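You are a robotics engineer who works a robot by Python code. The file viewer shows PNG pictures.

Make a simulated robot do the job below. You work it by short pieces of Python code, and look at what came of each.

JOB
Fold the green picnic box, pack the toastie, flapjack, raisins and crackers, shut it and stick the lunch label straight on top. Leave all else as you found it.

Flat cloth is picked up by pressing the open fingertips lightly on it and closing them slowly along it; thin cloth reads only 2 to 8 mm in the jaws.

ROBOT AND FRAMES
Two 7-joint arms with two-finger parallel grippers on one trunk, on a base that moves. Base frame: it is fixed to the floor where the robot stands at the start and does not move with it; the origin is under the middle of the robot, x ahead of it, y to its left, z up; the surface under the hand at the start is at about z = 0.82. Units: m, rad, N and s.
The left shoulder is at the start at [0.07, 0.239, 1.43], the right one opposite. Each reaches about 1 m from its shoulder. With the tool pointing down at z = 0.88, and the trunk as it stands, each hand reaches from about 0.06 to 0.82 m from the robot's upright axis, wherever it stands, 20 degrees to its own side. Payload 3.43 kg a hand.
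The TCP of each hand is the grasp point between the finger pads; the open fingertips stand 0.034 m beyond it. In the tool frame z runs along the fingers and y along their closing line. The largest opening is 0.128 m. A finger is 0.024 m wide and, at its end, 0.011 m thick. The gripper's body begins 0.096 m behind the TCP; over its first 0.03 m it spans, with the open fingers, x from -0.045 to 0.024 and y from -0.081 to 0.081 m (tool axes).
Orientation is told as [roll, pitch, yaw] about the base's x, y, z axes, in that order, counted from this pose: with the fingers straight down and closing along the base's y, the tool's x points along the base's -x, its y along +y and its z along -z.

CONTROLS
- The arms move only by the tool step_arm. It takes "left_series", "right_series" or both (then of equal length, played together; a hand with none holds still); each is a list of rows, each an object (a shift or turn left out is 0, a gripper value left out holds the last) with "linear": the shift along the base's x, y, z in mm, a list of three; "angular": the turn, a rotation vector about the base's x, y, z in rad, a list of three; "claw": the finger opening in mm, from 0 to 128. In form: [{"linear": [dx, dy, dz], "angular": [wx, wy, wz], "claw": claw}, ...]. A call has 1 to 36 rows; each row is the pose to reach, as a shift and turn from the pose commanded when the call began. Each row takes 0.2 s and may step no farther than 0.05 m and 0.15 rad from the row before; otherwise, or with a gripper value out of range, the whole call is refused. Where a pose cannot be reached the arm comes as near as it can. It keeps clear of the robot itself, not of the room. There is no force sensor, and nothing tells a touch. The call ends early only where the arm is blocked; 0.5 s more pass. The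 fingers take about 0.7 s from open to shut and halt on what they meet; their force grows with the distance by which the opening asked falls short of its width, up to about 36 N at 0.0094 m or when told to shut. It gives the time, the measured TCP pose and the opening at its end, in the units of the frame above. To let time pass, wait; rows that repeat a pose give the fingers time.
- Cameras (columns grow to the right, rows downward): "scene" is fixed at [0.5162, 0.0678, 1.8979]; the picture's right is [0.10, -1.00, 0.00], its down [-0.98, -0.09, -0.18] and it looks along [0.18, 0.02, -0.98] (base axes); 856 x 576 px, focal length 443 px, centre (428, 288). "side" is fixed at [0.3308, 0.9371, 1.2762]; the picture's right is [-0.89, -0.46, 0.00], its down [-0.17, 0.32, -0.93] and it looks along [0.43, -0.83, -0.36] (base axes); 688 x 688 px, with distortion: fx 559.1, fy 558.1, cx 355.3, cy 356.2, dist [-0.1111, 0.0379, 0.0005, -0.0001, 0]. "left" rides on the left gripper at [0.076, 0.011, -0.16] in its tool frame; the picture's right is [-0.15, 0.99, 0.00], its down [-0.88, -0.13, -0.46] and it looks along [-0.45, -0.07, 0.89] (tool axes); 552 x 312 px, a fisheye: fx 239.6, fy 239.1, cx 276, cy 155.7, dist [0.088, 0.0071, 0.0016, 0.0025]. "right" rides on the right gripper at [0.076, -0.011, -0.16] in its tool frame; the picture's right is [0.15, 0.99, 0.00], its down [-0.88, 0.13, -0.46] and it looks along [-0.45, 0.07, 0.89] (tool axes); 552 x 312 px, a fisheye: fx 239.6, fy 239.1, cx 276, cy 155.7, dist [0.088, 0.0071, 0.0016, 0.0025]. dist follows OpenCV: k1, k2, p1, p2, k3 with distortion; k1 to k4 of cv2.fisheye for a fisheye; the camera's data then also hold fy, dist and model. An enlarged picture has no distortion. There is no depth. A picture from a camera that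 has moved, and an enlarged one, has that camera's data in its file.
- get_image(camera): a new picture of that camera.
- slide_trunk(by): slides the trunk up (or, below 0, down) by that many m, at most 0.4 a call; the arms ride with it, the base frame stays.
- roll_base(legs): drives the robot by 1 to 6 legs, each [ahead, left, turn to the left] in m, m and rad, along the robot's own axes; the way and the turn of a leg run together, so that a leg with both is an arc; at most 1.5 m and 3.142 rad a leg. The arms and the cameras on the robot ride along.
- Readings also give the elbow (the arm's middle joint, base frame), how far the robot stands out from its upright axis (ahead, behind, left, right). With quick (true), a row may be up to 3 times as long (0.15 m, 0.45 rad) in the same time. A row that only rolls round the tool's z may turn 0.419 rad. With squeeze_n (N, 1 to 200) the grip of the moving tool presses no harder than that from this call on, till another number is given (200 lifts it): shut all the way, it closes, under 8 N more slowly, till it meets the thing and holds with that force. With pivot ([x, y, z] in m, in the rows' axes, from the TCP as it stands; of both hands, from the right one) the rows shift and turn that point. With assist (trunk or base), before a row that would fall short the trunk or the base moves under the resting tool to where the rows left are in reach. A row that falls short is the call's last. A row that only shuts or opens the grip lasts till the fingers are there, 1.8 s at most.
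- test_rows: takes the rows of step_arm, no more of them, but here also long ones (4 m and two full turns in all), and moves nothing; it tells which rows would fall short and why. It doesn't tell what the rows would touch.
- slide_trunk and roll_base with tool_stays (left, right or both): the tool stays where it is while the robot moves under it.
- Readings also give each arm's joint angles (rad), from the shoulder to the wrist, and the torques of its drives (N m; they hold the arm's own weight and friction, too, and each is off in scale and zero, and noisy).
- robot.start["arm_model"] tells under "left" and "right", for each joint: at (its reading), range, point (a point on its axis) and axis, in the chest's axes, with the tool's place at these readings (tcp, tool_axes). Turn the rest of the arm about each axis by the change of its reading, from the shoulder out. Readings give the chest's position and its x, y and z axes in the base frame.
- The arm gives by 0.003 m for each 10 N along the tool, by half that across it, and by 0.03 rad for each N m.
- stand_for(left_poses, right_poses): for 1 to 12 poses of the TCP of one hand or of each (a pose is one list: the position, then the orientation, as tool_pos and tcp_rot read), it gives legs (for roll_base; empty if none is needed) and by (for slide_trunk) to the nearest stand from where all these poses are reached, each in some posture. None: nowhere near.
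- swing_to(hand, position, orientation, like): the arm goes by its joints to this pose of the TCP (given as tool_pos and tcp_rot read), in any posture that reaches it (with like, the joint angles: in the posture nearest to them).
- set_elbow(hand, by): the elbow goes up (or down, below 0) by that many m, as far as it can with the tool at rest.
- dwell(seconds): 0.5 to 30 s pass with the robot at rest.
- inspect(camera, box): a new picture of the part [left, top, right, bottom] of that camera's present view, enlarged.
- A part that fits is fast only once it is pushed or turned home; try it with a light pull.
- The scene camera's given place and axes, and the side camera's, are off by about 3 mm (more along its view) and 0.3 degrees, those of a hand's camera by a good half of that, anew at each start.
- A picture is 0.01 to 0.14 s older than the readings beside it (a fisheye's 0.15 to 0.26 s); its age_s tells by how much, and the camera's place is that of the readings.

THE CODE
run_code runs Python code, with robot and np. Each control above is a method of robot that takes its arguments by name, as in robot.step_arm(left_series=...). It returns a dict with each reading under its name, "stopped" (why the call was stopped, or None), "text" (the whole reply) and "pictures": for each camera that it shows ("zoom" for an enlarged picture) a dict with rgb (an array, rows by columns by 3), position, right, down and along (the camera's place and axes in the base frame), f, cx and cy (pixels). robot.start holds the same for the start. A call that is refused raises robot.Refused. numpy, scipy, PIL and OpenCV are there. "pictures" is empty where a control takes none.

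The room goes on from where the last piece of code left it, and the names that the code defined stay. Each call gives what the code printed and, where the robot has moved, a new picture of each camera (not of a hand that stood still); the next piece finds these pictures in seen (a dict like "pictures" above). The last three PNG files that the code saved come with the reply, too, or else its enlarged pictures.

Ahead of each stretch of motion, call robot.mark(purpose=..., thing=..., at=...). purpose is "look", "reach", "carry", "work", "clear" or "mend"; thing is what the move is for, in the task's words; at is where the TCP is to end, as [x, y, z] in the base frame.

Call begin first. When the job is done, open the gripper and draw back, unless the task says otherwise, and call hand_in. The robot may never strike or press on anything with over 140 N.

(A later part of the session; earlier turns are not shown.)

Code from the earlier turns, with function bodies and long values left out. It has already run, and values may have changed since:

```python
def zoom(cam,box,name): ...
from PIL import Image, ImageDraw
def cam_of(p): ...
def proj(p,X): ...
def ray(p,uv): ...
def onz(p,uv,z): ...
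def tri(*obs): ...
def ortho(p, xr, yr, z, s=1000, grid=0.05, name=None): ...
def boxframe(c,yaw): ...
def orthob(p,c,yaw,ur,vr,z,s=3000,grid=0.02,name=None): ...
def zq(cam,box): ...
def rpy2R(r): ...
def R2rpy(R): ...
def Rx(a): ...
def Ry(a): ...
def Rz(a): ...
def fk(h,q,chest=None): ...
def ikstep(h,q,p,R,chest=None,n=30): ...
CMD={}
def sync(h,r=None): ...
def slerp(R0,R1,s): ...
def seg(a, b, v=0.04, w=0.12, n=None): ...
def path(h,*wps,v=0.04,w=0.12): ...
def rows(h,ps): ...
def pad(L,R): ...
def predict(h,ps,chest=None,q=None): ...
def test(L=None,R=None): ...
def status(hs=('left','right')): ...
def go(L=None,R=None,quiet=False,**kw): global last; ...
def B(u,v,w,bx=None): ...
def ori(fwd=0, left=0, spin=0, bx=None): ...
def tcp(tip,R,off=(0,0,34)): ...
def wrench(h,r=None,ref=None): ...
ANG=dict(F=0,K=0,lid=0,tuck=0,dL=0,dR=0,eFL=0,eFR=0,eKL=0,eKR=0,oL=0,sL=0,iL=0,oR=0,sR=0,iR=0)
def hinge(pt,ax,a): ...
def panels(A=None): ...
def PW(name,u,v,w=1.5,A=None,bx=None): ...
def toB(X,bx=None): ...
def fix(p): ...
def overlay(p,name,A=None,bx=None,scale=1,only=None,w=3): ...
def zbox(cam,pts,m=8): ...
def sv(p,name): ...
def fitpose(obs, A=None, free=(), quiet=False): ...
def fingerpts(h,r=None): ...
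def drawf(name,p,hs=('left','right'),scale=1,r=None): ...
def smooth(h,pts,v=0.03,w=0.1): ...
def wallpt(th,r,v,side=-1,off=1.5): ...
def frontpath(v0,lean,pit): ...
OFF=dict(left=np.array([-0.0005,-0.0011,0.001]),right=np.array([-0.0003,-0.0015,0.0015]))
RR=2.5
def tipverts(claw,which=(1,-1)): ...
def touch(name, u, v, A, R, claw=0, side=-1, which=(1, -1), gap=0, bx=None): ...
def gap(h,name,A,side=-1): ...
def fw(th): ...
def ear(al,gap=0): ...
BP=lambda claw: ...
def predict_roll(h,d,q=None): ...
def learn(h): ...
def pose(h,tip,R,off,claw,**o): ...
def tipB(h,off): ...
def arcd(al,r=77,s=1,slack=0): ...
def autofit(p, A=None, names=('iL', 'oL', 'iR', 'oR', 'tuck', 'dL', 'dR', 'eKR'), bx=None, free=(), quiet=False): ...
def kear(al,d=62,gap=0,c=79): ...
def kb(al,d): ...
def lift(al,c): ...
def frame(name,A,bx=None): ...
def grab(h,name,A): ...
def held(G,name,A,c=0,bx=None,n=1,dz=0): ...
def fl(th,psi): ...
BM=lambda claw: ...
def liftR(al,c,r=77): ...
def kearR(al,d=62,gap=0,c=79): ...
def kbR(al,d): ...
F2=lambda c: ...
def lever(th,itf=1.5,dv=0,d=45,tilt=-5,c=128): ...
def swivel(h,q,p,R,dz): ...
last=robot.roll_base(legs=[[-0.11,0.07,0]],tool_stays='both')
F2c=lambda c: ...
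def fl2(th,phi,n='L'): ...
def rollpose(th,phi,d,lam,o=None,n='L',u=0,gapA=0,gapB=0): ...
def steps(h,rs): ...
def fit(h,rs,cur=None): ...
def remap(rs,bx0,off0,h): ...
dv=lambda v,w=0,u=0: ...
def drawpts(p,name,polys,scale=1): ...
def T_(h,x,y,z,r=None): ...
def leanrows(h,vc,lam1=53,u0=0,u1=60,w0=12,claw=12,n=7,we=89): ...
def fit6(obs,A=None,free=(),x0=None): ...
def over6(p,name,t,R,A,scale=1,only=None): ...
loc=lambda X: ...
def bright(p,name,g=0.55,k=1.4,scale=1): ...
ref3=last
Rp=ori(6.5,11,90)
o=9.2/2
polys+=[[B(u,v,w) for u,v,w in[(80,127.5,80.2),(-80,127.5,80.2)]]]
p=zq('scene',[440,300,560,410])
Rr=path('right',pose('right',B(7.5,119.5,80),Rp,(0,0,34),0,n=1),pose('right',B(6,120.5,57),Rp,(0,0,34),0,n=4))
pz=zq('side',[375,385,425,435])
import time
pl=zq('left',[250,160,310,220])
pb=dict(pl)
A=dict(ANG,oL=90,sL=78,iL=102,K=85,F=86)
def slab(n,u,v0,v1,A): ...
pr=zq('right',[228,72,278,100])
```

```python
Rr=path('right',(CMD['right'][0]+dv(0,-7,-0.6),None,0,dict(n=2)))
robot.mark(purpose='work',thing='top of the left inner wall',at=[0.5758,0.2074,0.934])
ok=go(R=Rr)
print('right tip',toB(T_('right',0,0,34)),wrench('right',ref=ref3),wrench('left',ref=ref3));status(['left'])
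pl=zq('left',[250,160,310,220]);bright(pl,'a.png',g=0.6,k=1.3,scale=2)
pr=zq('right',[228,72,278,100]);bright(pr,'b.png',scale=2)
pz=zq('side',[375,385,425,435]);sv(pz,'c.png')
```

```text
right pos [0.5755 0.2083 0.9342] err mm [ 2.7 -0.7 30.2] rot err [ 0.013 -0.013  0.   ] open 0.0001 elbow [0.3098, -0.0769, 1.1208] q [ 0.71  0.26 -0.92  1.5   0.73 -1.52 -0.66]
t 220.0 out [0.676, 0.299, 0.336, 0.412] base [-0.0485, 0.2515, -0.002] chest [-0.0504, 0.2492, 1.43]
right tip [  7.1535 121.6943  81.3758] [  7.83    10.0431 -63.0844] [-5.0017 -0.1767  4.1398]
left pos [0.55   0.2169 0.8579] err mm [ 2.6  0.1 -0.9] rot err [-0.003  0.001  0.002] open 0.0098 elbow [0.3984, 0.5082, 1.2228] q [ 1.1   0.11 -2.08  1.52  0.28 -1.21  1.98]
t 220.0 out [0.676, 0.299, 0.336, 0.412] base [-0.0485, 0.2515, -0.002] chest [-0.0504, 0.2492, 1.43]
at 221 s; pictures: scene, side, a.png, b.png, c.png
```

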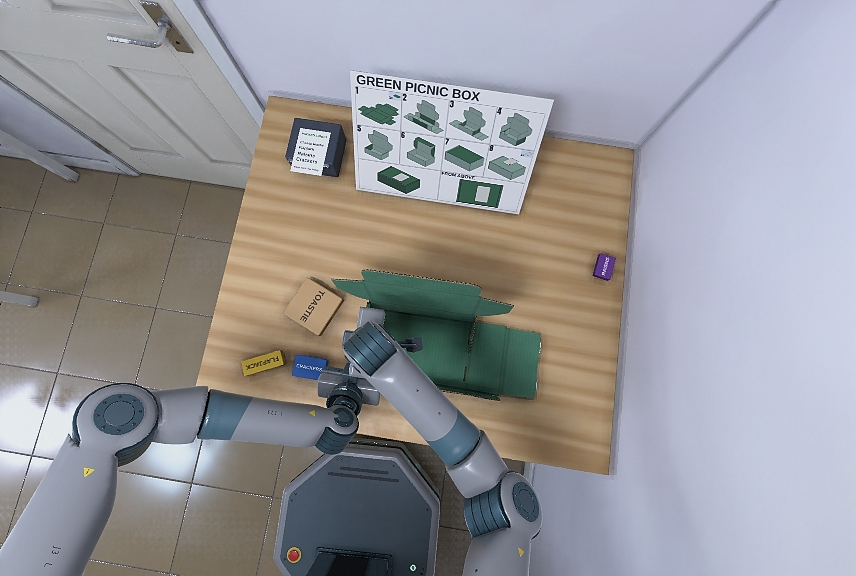

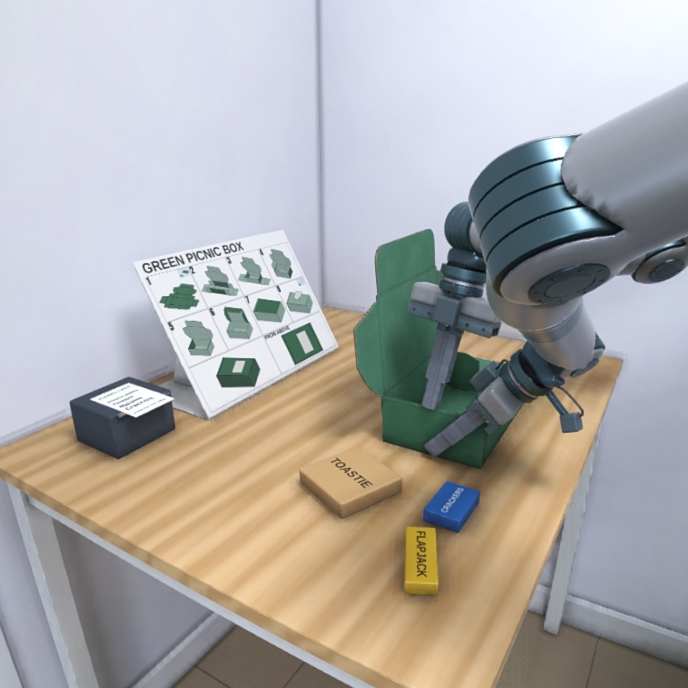

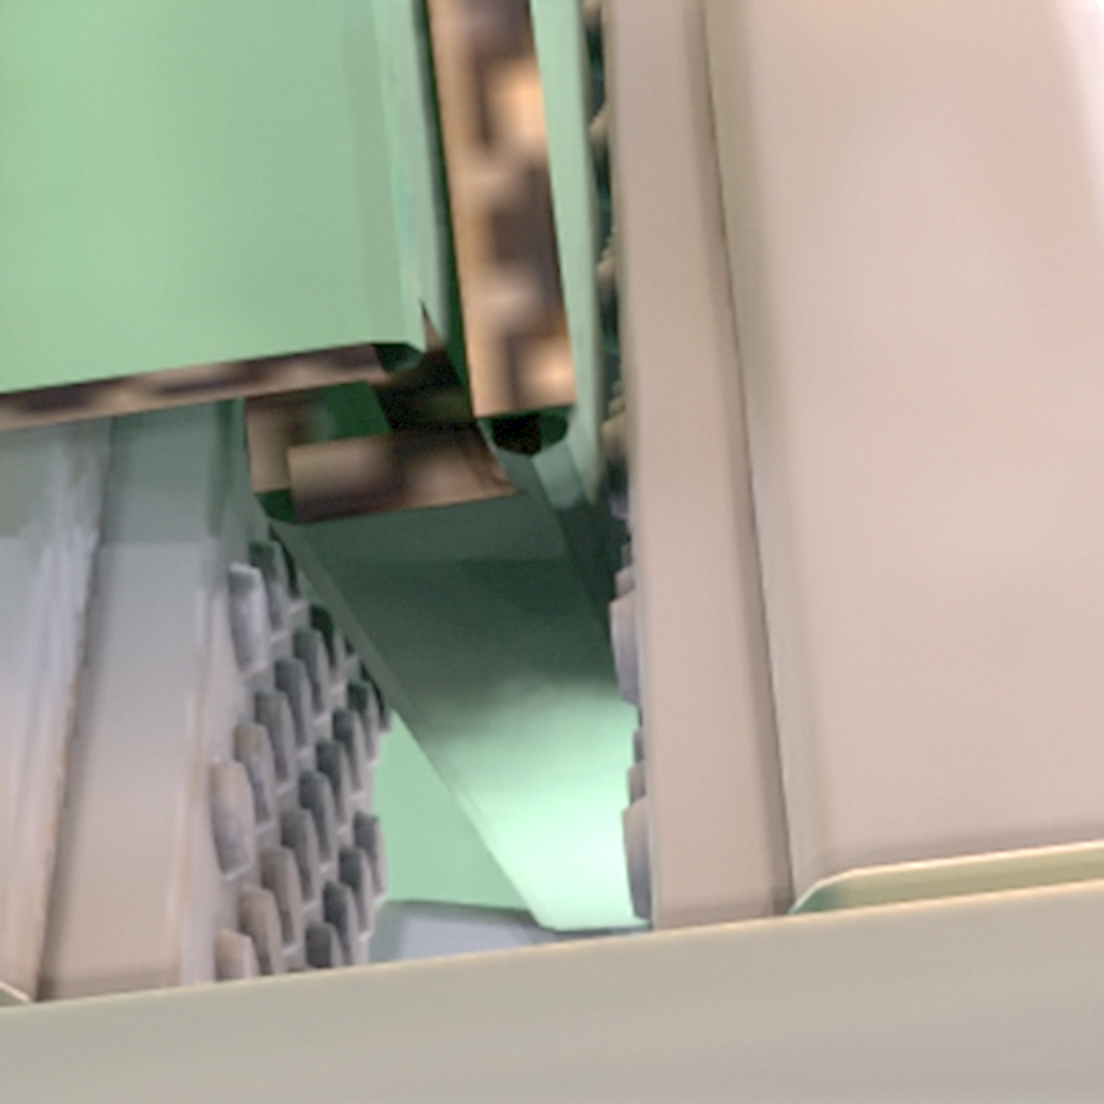

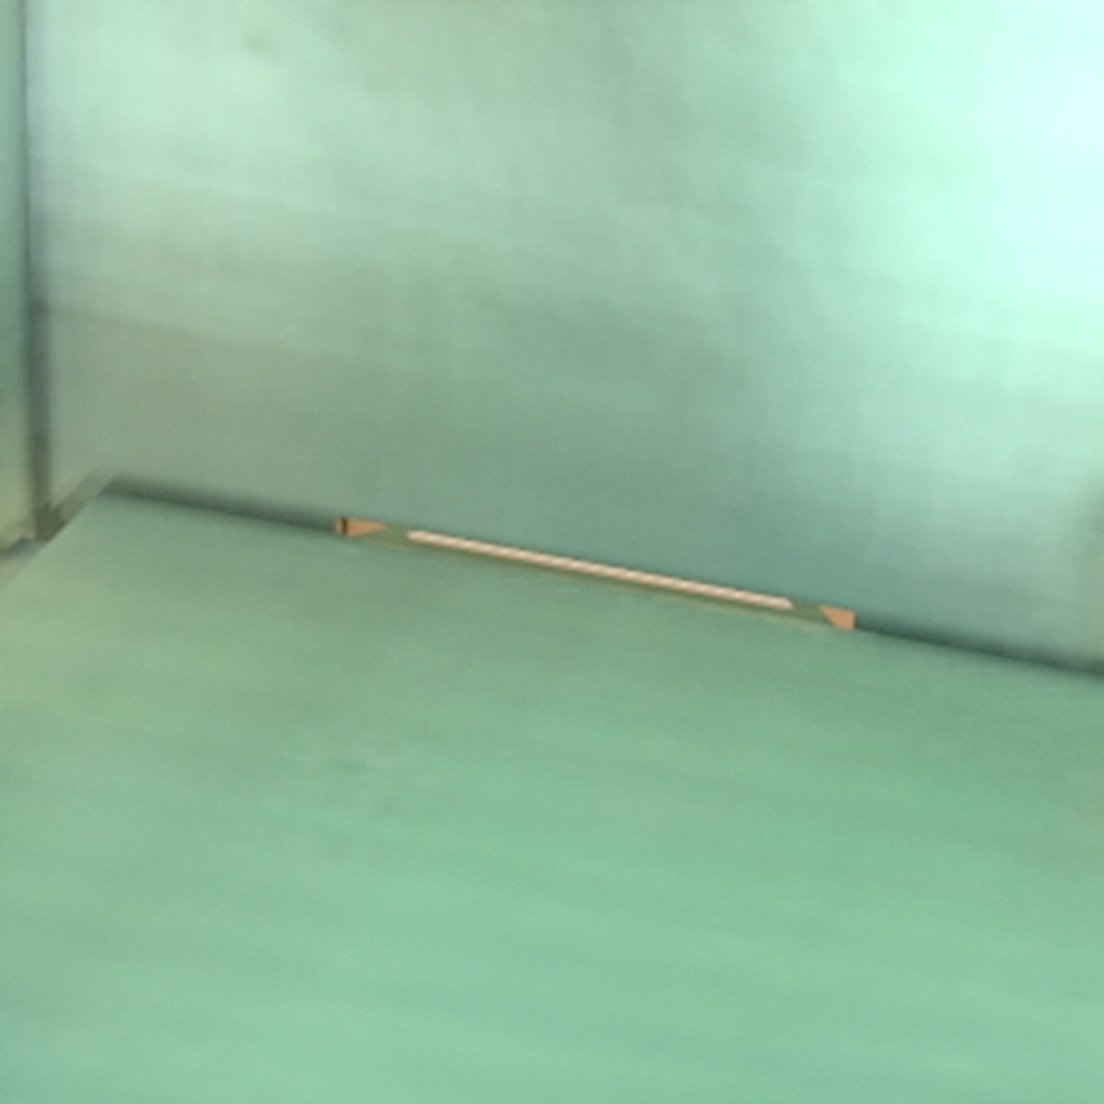

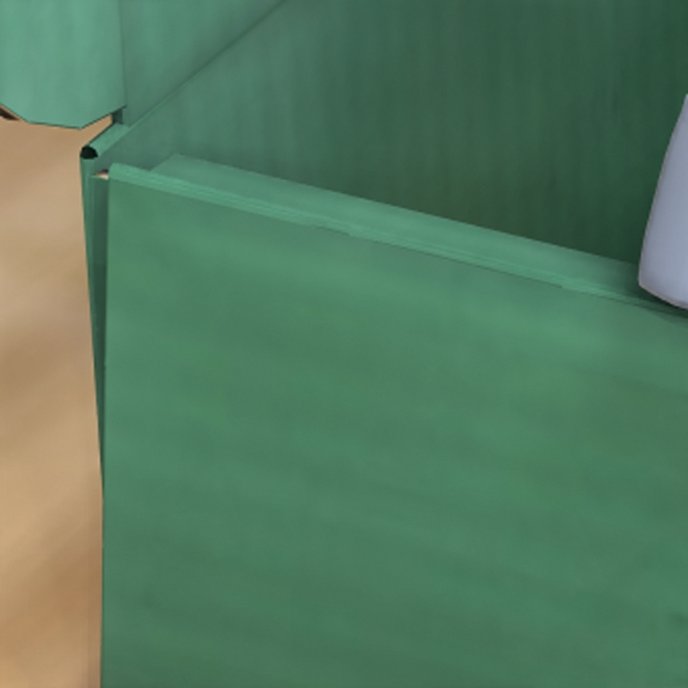

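```python
Rr=path('right',pose('right',B(7.5,120.5,80),Rp,(0,0,34),0,n=3),pose('right',B(7.5,118,92),Rp,(0,0,34),0,n=1))
L=path('left',(CMD['left'][0],None,8.9,dict(n=3)),(CMD['left'][0]+dv(0,1.5),None,16,dict(n=1)))
robot.mark(purpose='work',thing='tabs of the left inner wall (check that they hold)',at=[float(x) for x in Rr[-1][0]+OFF['right']])
ok=go(L=L,R=Rr)
pl=zq('left',[250,160,310,220]);bright(pl,'a.png',g=0.6,k=1.3)
pr=zq('right',[215,60,335,160]);bright(pr,'b.png',scale=2)
pz=zq('side',[375,385,425,435]);sv(pz,'c.png')
```

```text
left pos [0.5492 0.2149 0.8605] err mm [ 1.8 -1.9  0.2] rot err [-0.001  0.004  0.002] open 0.0156 elbow [0.3975, 0.5112, 1.2231] q [ 1.1   0.11 -2.08  1.54  0.28 -1.23  1.98]
right pos [0.5756 0.2066 0.9478] err mm [0.8 0.2 1.8] rot err [ 0.001  0.004 -0.   ] open 0.0001 elbow [0.3154, -0.0808, 1.1302] q [ 0.72  0.27 -0.91  1.54  0.75 -1.58 -0.64]
t 223.1 out [0.678, 0.299, 0.335, 0.415] base [-0.0485, 0.2516, -0.002] chest [-0.0412, 0.2502, 1.4293]
at 223 s; pictures: scene, right, left, side, a.png, b.png, c.png
```

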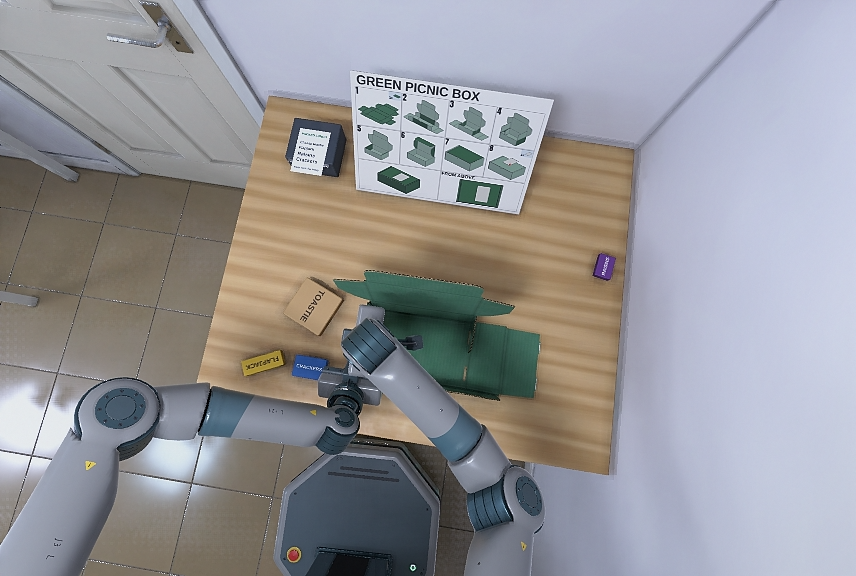

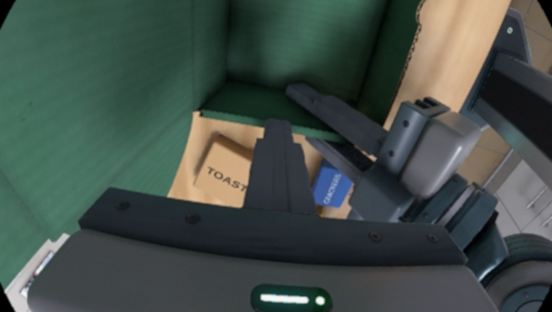

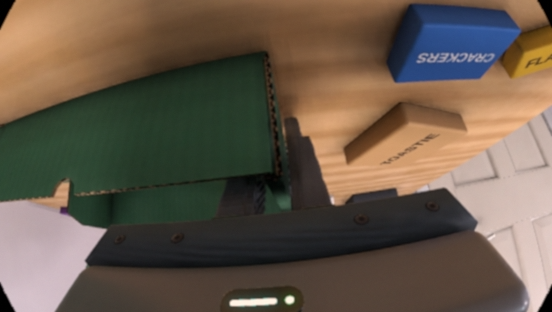

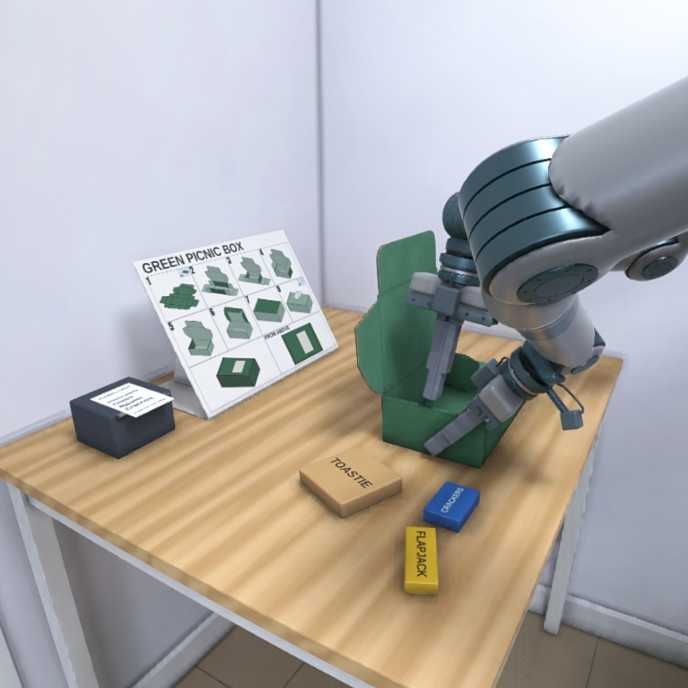

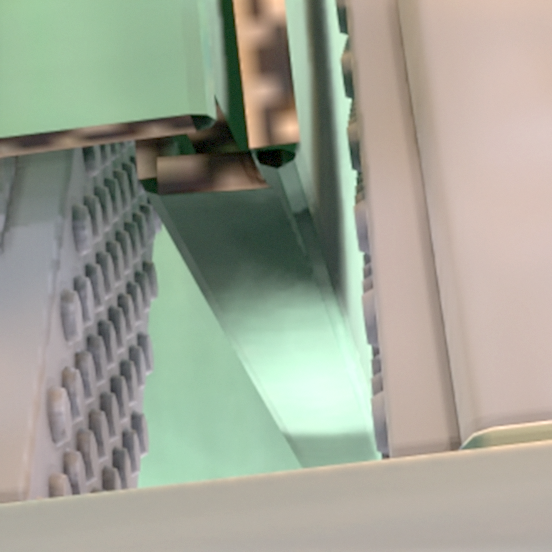

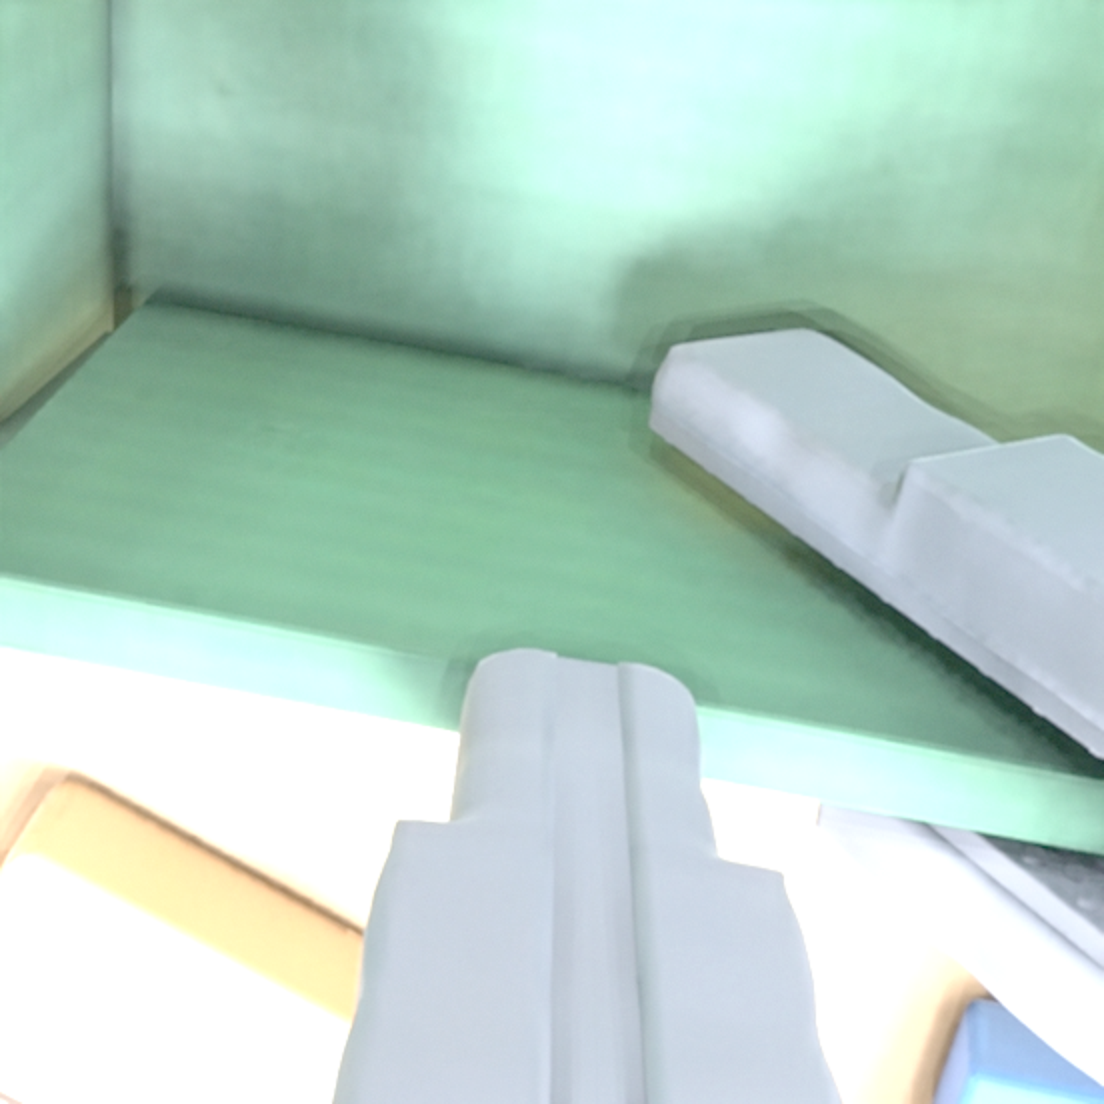

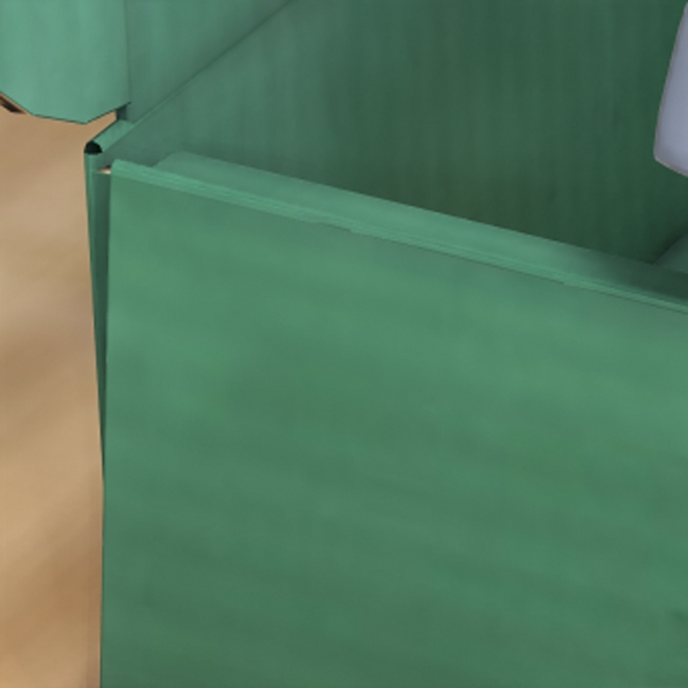

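```python
ANG.update(oL=90,sL=90,iL=90,K=87,F=87,lid=-9,eKR=91)
p=zq('scene',[440,260,560,410]);print(p['rgb'].shape)
overlay(p,'a.png',ANG,only=('base','oR','iR','slotR1','slotR-1','eFR','eKR','dR','F','K','tuck'))
ps=zq('side',[340,330,540,490]);overlay(ps,'b.png',ANG)
for h in('left','right'):
    print([(j['range']) for j in robot.start['arm_model'][h]['joints']] if 'joints' in robot.start['arm_model'][h] else robot.start['arm_model'][h].keys())
```

```text
(576, 856, 3)
dict_keys(['at', 'range', 'point', 'axis', 'slides', 'tcp', 'tool_axes'])
dict_keys(['at', 'range', 'point', 'axis', 'slides', 'tcp', 'tool_axes'])
at 223 s; pictures: a.png, b.png
```

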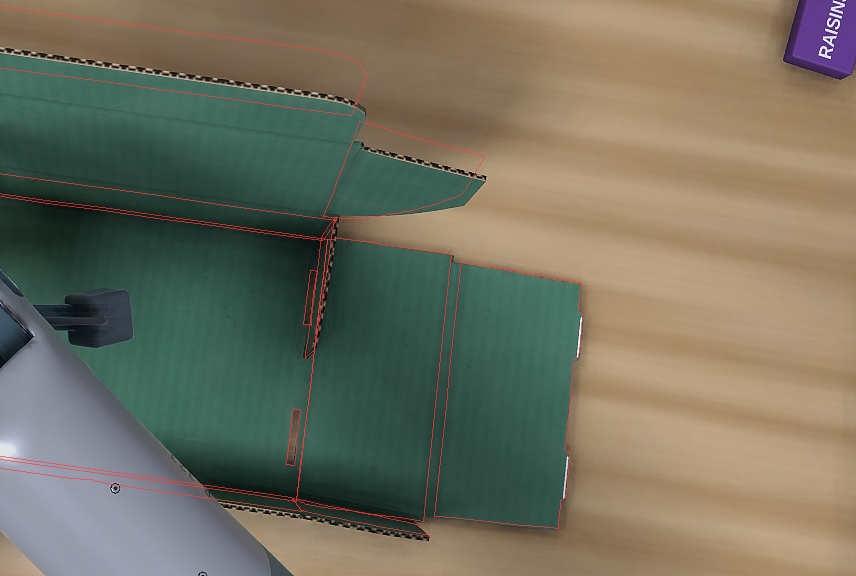

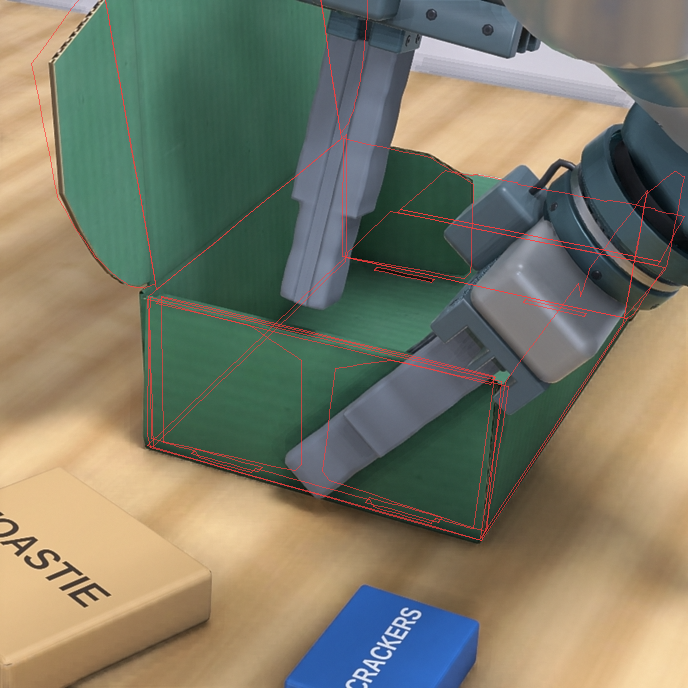

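```python
ANG.update(lid=-3.7,K=86.7,F=87.3,eKR=90.5)
print(robot.start['arm_model']['right']['range'])
def boxpts(x0,x1,y0,y1,z0,z1,d=4):
    g=lambda a,b:np.linspace(a,b,max(2,int(np.ceil((b-a)/d))+1))
    X,Y,Z=np.meshgrid(g(x0,x1),g(y0,y1),g(z0,z1),indexing='ij')
    m=(X==x0)|(X==x1)|(Y==y0)|(Y==y1)|(Z==z0)|(Z==z1);return np.c_[X[m],Y[m],Z[m]]
def cyl(r,z0,z1,d=7):
    a=np.arange(0,2*np.pi,d/r);return np.array([(r*np.cos(t),r*np.sin(t),z) for t in a for z in np.arange(z0,z1+1,d)])
_F=np.r_[boxpts(-11,11,0.3,10,-6,33,2),boxpts(-12,12,0.3,18,-96,-6,3)]
_S=dict(rail=boxpts(-24,24,-67,67,-113,-96,3),body=np.r_[boxpts(-24,24,-70,70,-146,-113,5),boxpts(-45,-24,-18,18,-136,-96,4)],wrist=np.r_[cyl(40,-200,-146),cyl(52,-285,-200)])
def handpts(h,claw):
    s=1 if h=='left' else -1
    D=dict(_S);D['cam']=np.r_[boxpts(62,108,s*12-20,s*12+20,-198,-150,6),boxpts(36,64,s*8-8,s*8+8,-182,-166,6)]
    D['f+']=_F+[0,claw/2,0];D['f-']=(_F+[0,claw/2,0])*[1,-1,1];return D
def polyd(Q,poly):
    poly=np.array(poly,float);a=poly;b=np.roll(poly,-1,0);e=b-a
    d=Q[:,None,:2]-a[None];t=np.clip((d*e).sum(2)/(e*e).sum(1),0,1);dist=np.linalg.norm(d-t[...,None]*e,axis=2).min(1)
    y=Q[:,1][:,None];x=Q[:,0][:,None]
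    cr=((a[:,1]>y)!=(b[:,1]>y))&(x<e[:,0]*(y-a[:,1])/np.where(e[:,1]==0,1e-9,e[:,1])+a[:,0]);ins=cr.sum(1)%2==1
    dz=np.abs(Q[:,2]-1.5)-1.4
    return np.where(ins,dz,np.hypot(dist,np.maximum(dz,0)))
def wally(x): return -0.385-0.057*(x-0.33)
def clear(h,row,A=None,bx=None,lim=12,skip=()):
    T,G=panels(A);out={}
    for k,Q in handpts(h,max(row[2],0)).items():
        X=row[0]+OFF[h]+Q@row[1].T/1000;Qb=toB(X,bx)
        m=X[:,0]>0.33
        if m.any() and Qb[m,2].min()<lim: out[k+'/table']=round(float(Qb[m,2].min()),1)
        wd=1000*(X[:,1]-wally(X[:,0])).min()
        if wd<50: out[k+'/WALL']=round(float(wd))
        for n,g in G.items():
            if n.startswith('slot') or n in skip: continue
            Ti=np.linalg.inv(T[n]);q=Qb@Ti[:3,:3].T+Ti[:3,3];g_=np.array(g)
            m=(np.abs(q[:,2]-1.5)<lim+2)&(q[:,:2]>g_.min(0)-lim).all(1)&(q[:,:2]<g_.max(0)+lim).all(1)
            if m.any():
                d=polyd(q[m],g).min()
                if d<lim: out[k+'/'+n]=round(float(d),1)
    return out
def handgap(rl,rr):
    from scipy.spatial import cKDTree
    f=lambda h,r:np.vstack([r[0]+OFF[h]+Q@r[1].T/1000 for Q in handpts(h,max(r[2],0)).values()])
    return round(1000*cKDTree(f('left',rl)).query(f('right',rr))[0].min())
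def tipof(h,r): return np.round(toB(r[0]+OFF[h]+r[1]@np.array([0,0,.034])),1)
learn('right');learn('left');OFF['right'][2]=0
print(clear('left',CMD['left']),clear('right',CMD['right']),handgap(CMD['left'],CMD['right']))
def earwp(e,spin,gap=0,r=54,hh=46,lam=0):
    R=ori(lam,0,spin);return (touch('eFR',-81.7-hh,-123.2-r,dict(ANG,eFR=e),R,0,gap=gap)-OFF['right'],R,0,dict(n=1))
W=[pose('right',B(0,85,112),ori(6,7,88),(0,0,34),0,n=1),pose('right',B(-85,-130,112),ori(0,0,48),(0,0,34),0,n=5),pose('right',B(-108,-165,92),ori(0,0,40),(0,0,34),0,n=1),pose('right',B(-112,-177,62),ori(0,0,32),(0,0,34),0,n=1)]
E=[(-3,25,4),(22,22,0),(47,19,0),(72,16,0),(97,13,0),(120,10,0),(140,7,0),(155,5,0)]
W+=[earwp(e,s,g) for e,s,g in E]
Rr=fit('right',path('right',*W));print(len(Rr))
for i,r_ in enumerate(Rr):
    k=i-(len(Rr)-len(E));A=dict(ANG,eFR=E[k][0]) if k>=0 else ANG
    print(tipof('right',r_),clear('right',r_,A),handgap(CMD['left'],r_))
test(None,Rr);predict('right',Rr)
```

```text
[[-1.15192, 2.96706], [-0.40143, 2.56563], [-2.56563, 2.56563], [0.03491, 2.51327], [-2.86234, 2.86234], [-2.00713, 2.00713], [-3.00197, 3.00197]]
{'f+/table': 8.6, 'f+/base': 6.2, 'f+/F': 9.9, 'f+/eFL': 3.9, 'f+/eKL': 3.7, 'f+/oL': 0.9, 'f+/sL': 2.8, 'f+/iL': 7.4, 'f-/table': 8.6, 'f-/base': 5.7, 'f-/F': 7.7, 'f-/eFL': 9.4, 'f-/eKL': 10.1, 'f-/sL': 7.0, 'f-/iL': 5.6} {'f+/sL': 11.1} 36
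16
[  0.  85. 112.] {} 34
[-16.8  41.8 111.9] {} 39
[-33.6  -1.3 111.9] {} 49
[-50.7 -44.3 111.9] {} 80
[-67.8 -87.2 111.9] {} 113
[ -85. -130.  112.] {} 141
[-108. -165.   92.] {} 162
[-112. -177.   62.] {'f-/eFR': 7.4} 162
[-107.  -176.1   43.9] {'f+/eFR': 8.1, 'f-/eFR': 3.5} 156
[ -76.2 -178.3   45.3] {'f+/eFR': -0.0, 'f-/eFR': 0.1} 159
[ -55.6 -172.    46.3] {'f+/eFR': -0.3, 'f-/eFR': 4.7} 157
[ -37.6 -155.4   47.1] {'f+/eFR': 0.2, 'f-/eFR': 8.8} 147
[ -28.7 -130.    47.6] {'f+/eFR': 0.9, 'f-/eFR': 11.2} 125
[ -29.5 -109.4   47.5] {'f+/eFR': 0.6, 'f-/eFR': 10.3} 105
[-36.4 -92.6  47.2] {'f+/eFR': 0.4, 'f-/eFR': 8.0} 86
[-46.2 -81.2  46.7] {'f+/eFR': 0.5, 'f-/eFR': 5.6} 72
n rows 16 every row is in reach
right pred q [ 0.46  0.4  -0.55  1.63  0.58 -1.81  0.5 ] err 0.0000 elbow end [ 0.2234 -0.1435  1.0819] y range -0.253 -0.098
right pred q [ 0.46  0.4  -0.55  1.63  0.58 -1.81  0.5 ] err 0.0000 elbow end [ 0.2234 -0.1435  1.0819] y range -0.253 -0.098
at 223 s; pictures: scene, side
```

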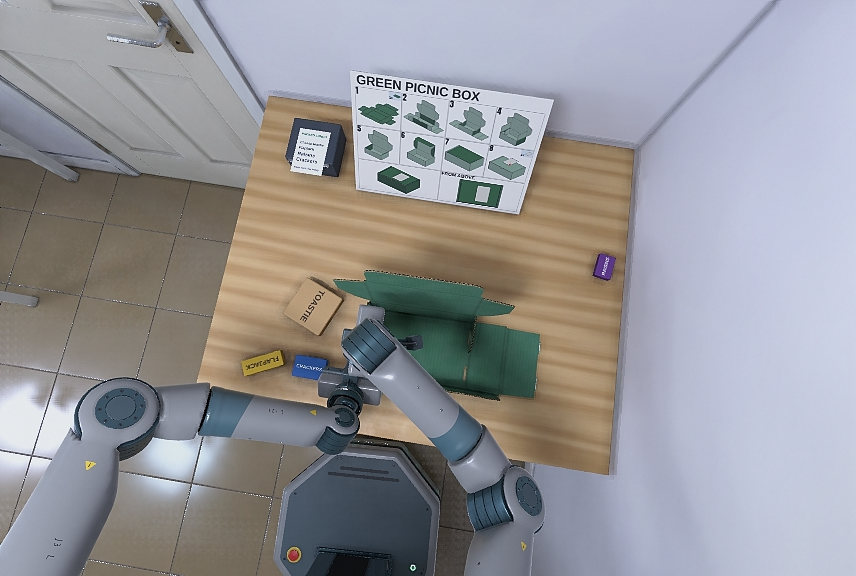

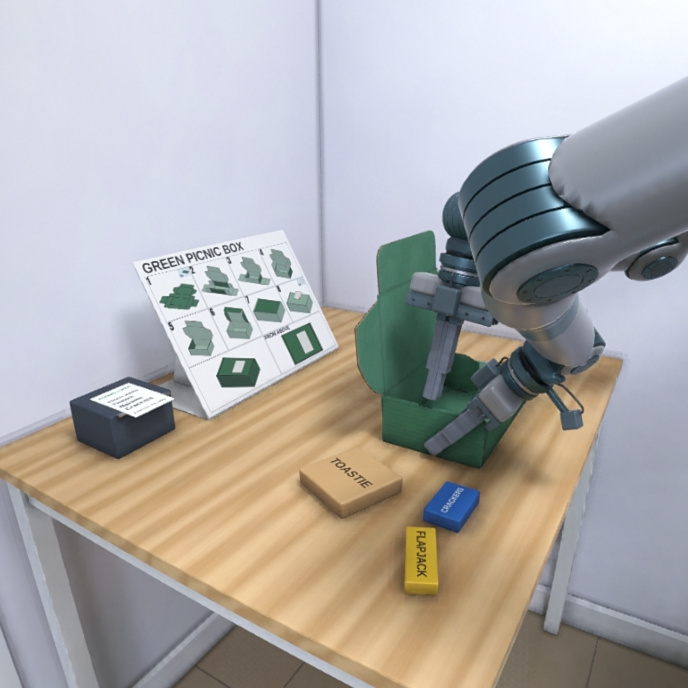

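```python
tl=toB(T_('left',0,0,34));print(tl)
p0=CMD['left'][0]+dv(122.8-tl[1])
L=path('left',(p0,None,0,dict(n=1)),(p0,None,0,dict(n=4)),(p0+dv(0,-4),None,0,dict(n=2)))
robot.mark(purpose='work',thing='right front ear of the green picnic box',at=[float(x) for x in Rr[-1][0]+OFF['right']])
ok=go(L=L,R=Rr)
A=dict(ANG,eFR=155)
p=zq('scene',[400,290,560,410]);overlay(p,'a.png',A,only=('base','oR','iR','eFR','eKR','F'))
pr=zq('right',[160,0,400,240]);overlay(pr,'b.png',A,scale=2,only=('base','eFR','eKR','F'))
ps=zq('side',[420,330,600,490]);overlay(ps,'c.png',A,only=('base','eFR','eKR','F','oL'))
```

```text
[ -1.4386 120.1414  14.9601]
left pos [0.55   0.2176 0.8595] err mm [ 2.4 -1.8  3.2] rot err [-0.     0.008 -0.002] open 0.0089 elbow [0.3989, 0.5115, 1.221] q [ 1.1   0.12 -2.08  1.54  0.28 -1.23  1.97]
right pos [0.5177 0.0132 0.9   ] err mm [ 0.1 -1.  -0.5] rot err [-0.002 -0.002  0.003] open 0.0001 elbow [0.2322, -0.1727, 1.1006] q [ 0.51  0.48 -0.68  1.64  0.68 -1.75  0.59]
t 226.7 out [0.629, 0.299, 0.338, 0.507] base [-0.0485, 0.2515, -0.002] chest [-0.0423, 0.249, 1.4305]
at 227 s; pictures: scene, right, left, side, a.png, b.png, c.png
```

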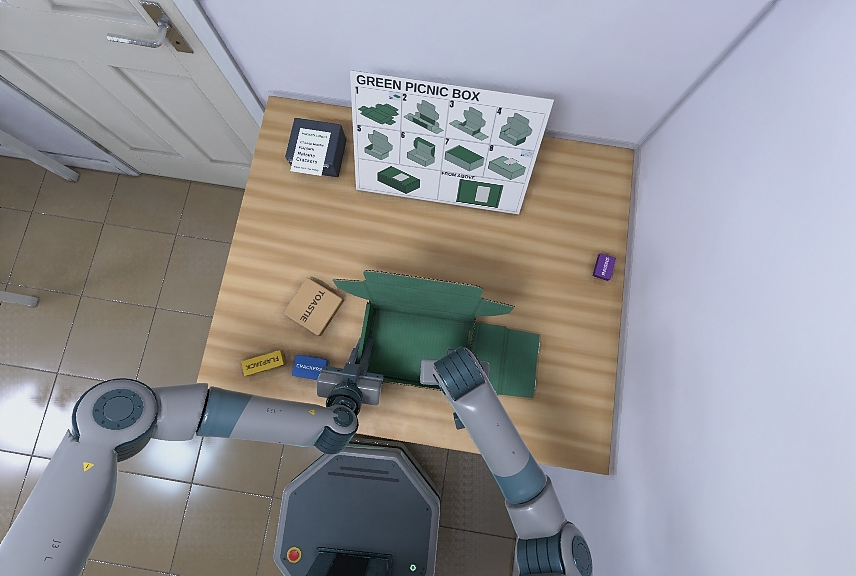

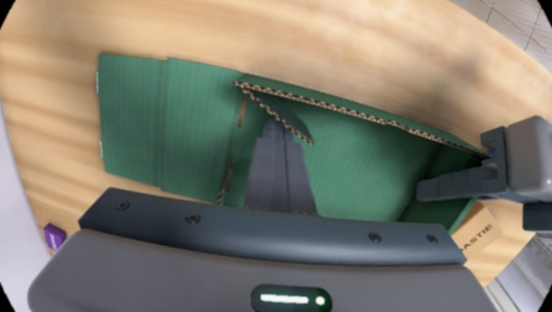

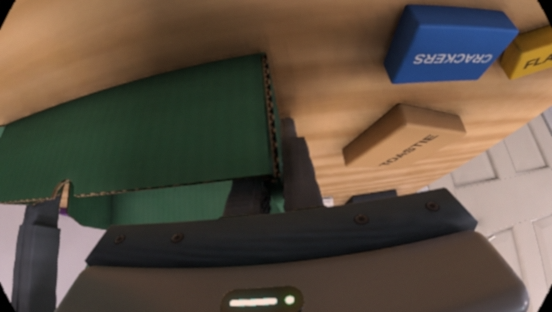

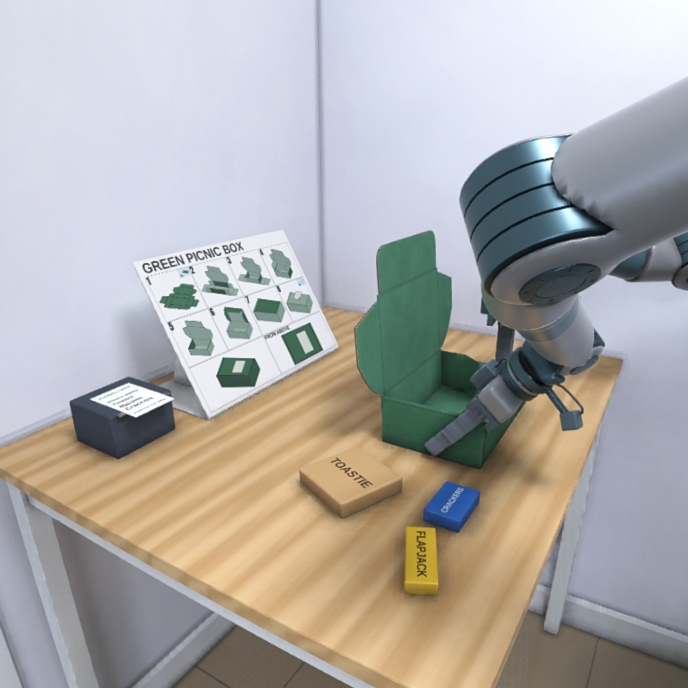

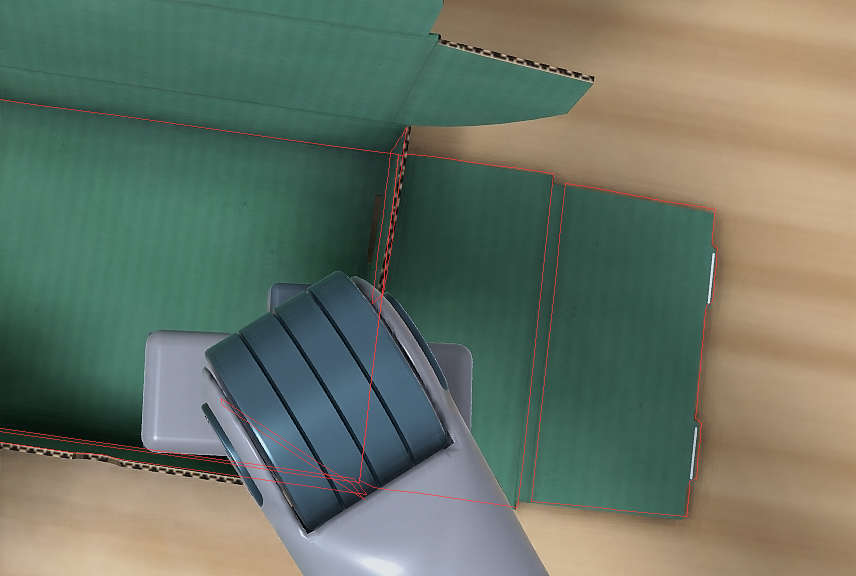

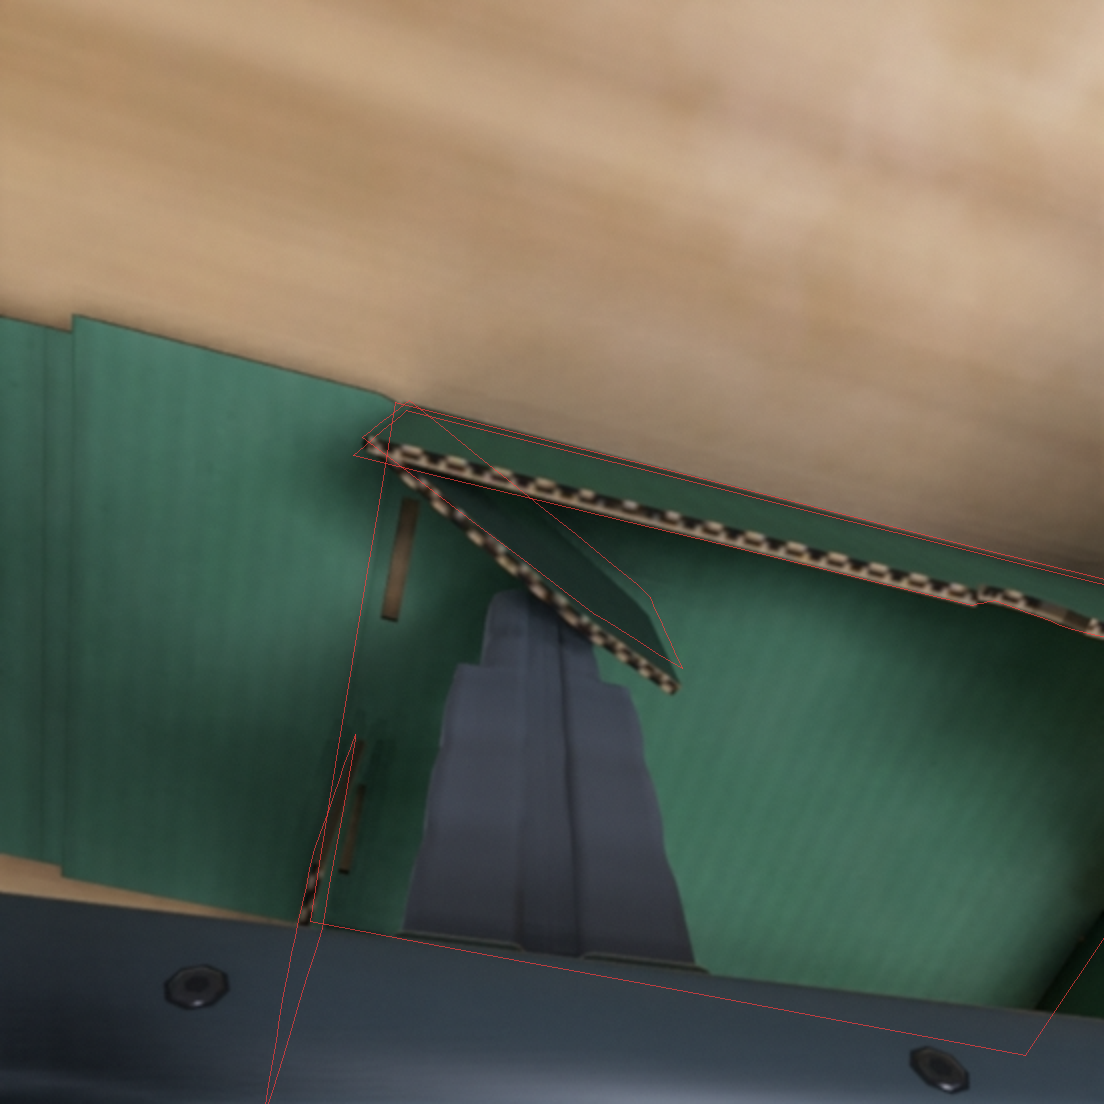

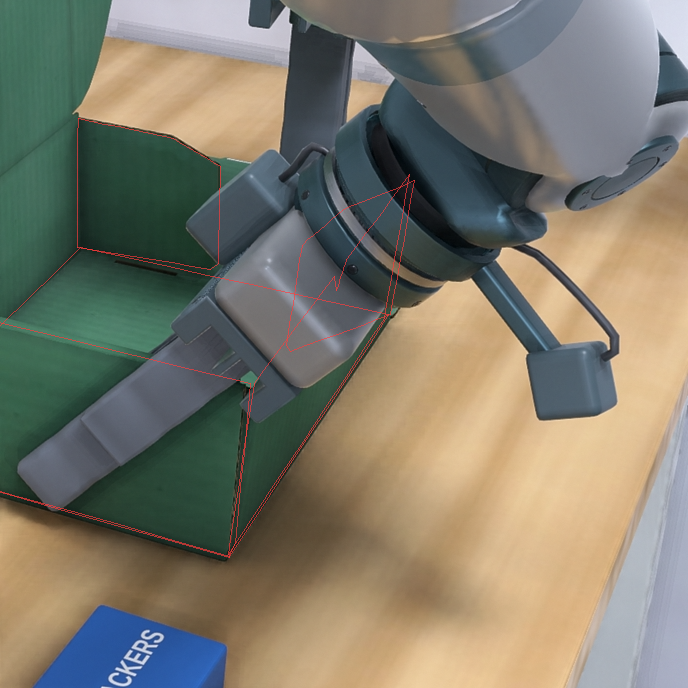

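```python
Rr=path('right',earwp(158,5,0))
robot.mark(purpose='work',thing='right front ear (hold to set its crease)',at=[float(x) for x in Rr[-1][0]+OFF['right']])
go(R=Rr);last=robot.dwell(seconds=5.5)
A=dict(ANG,eFR=157)
pr=zq('right',[200,50,350,170]);overlay(pr,'b.png',A,scale=1,only=('base','eFR','eKR','F'))
def rollR(th,phi,d,rho,lam=50,o=None,uc=45,gapA=0,gapB=0):
    A=fl2(th,phi,'R');R=ori(lam,rho);T,_=panels(A);Ti=np.linalg.inv(T['oR'])
    X=PW('iR',uc,-(211.2+d),0,A);n=PW('iR',uc,-(211.2+d),-1000,A)-X
    def at(o):
        V=tipverts(o,(1,))@R.T;c=R@np.array([10,o/2+3,32])/1000;dep=((V-c)@n).min()-RR/1000
        return X-n*(dep-gapA/1000)-c
    def gB(o):
        p=at(o);Q=np.array([(x,-o/2,34-k) for k in np.arange(1.5,110,2.) for x in(-11,0,11)])
        q=toB(p+Q@R.T/1000)@Ti[:3,:3].T+Ti[:3,3];m=np.abs(q[:,1])<=205.5
        return (-q[m,2]).min() if m.any() else 999
    if o is None: o=next((x for x in np.arange(4,100,.25) if gapB<=gB(x)<900),100)
    return (at(o)-OFF['right'],R,o,dict(n=1)),gB(o)
SEQ=[(36,22,60,42,6),(48,28,57,42,12),(60,34,54,41,22),(72,41,50,40,32),(83,47,47,39,None),(90,55,46,37,None),(90,66,46,31,None),(90,78,47,24,None),(90,90,48,17,None),(90,102,50,10,None),(90,114,52,4,None),(90,128,55,0,None),(90,142,57,0,None),(90,154,58,0,None),(90,165,58,0,None)]
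for th,ph,d,rho,o in SEQ:
    wp,g=rollR(th,ph,d,rho,o=o,gapB=(6 if th<90 else 0.3))
    print(th,ph,'o',wp[2],'gB %.1f'%g,tipof('right',wp),clear('right',wp,dict(ANG,eFR=90,**fl2(th,ph,'R')),lim=9,skip=('eFR','eKR')))
```

```text
right pos [0.5168 0.014  0.8999] err mm [ 1.5 -2.3 -0.5] rot err [0.    0.    0.003] open 0.0001 elbow [0.2317, -0.17, 1.1043] q [ 0.51  0.48 -0.68  1.65  0.68 -1.75  0.6 ]
t 227.5 out [0.629, 0.299, 0.338, 0.507] base [-0.0485, 0.2515, -0.002] chest [-0.0424, 0.2488, 1.4305]
36 22 o 6 gB 999.0 [  53.  -242.5   99.2] {'f+/iR': 0.8}
48 28 o 12 gB 999.0 [  53.  -214.7  117.7] {'f+/iR': 0.3}
60 34 o 22 gB 999.0 [  53.  -185.2  126. ] {'f+/iR': 0.0}
72 41 o 32 gB 999.0 [  53.  -154.6  123.8] {'f+/iR': 0.0}
83 47 o 71.75 gB 27.3 [  53.  -141.1  105.1] {'f+/iR': 0.2}
90 55 o 52.25 gB 3.2 [  53.  -114.3  102.6] {'f+/iR': 0.4, 'f-/oR': 3.3, 'f-/sR': 3.5}
90 66 o 51.5 gB 0.5 [  53.  -109.7   98.1] {'f+/iR': 0.2, 'f-/oR': 0.7, 'f-/sR': 2.3, 'f-/iR': 8.6}
90 78 o 53.5 gB 0.3 [  53.  -106.4   92.1] {'f+/iR': 0.1, 'f-/oR': 0.6, 'f-/sR': 3.7}
90 90 o 54.25 gB 0.3 [  53.  -104.1   85.6] {'f+/iR': -0.1, 'f-/oR': 0.6, 'f-/sR': 4.2}
90 102 o 54.75 gB 0.5 [  53.  -102.3   78.4] {'f+/iR': -0.2, 'f-/oR': 0.8, 'f-/sR': 4.0}
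90 114 o 53.5 gB 0.4 [  53.  -101.7   70.2] {'f+/iR': -0.3, 'f-/oR': 0.7, 'f-/sR': 2.8, 'f-/iR': 8.5}
90 128 o 50.5 gB 0.5 [  53.  -102.8   58.5] {'f+/iR': -0.4, 'f-/oR': 0.9, 'f-/sR': 1.7, 'f-/iR': 7.3}
90 142 o 43.25 gB 0.4 [  53.  -106.3   46.2] {'f+/iR': -0.4, 'f-/oR': 0.8, 'f-/sR': 1.7, 'f-/iR': 7.2}
90 154 o 34.5 gB 0.5 [  53.  -110.8   37.7] {'f+/iR': -0.3, 'f-/oR': 0.9, 'f-/sR': 2.0, 'f-/iR': 7.4}
90 165 o 24.5 gB 0.4 [  53.  -115.6   32.5] {'f+/iR': -0.1, 'f-/oR': 0.8, 'f-/sR': 2.0, 'f-/iR': 7.3}
at 233 s; pictures: scene, side, b.png
```

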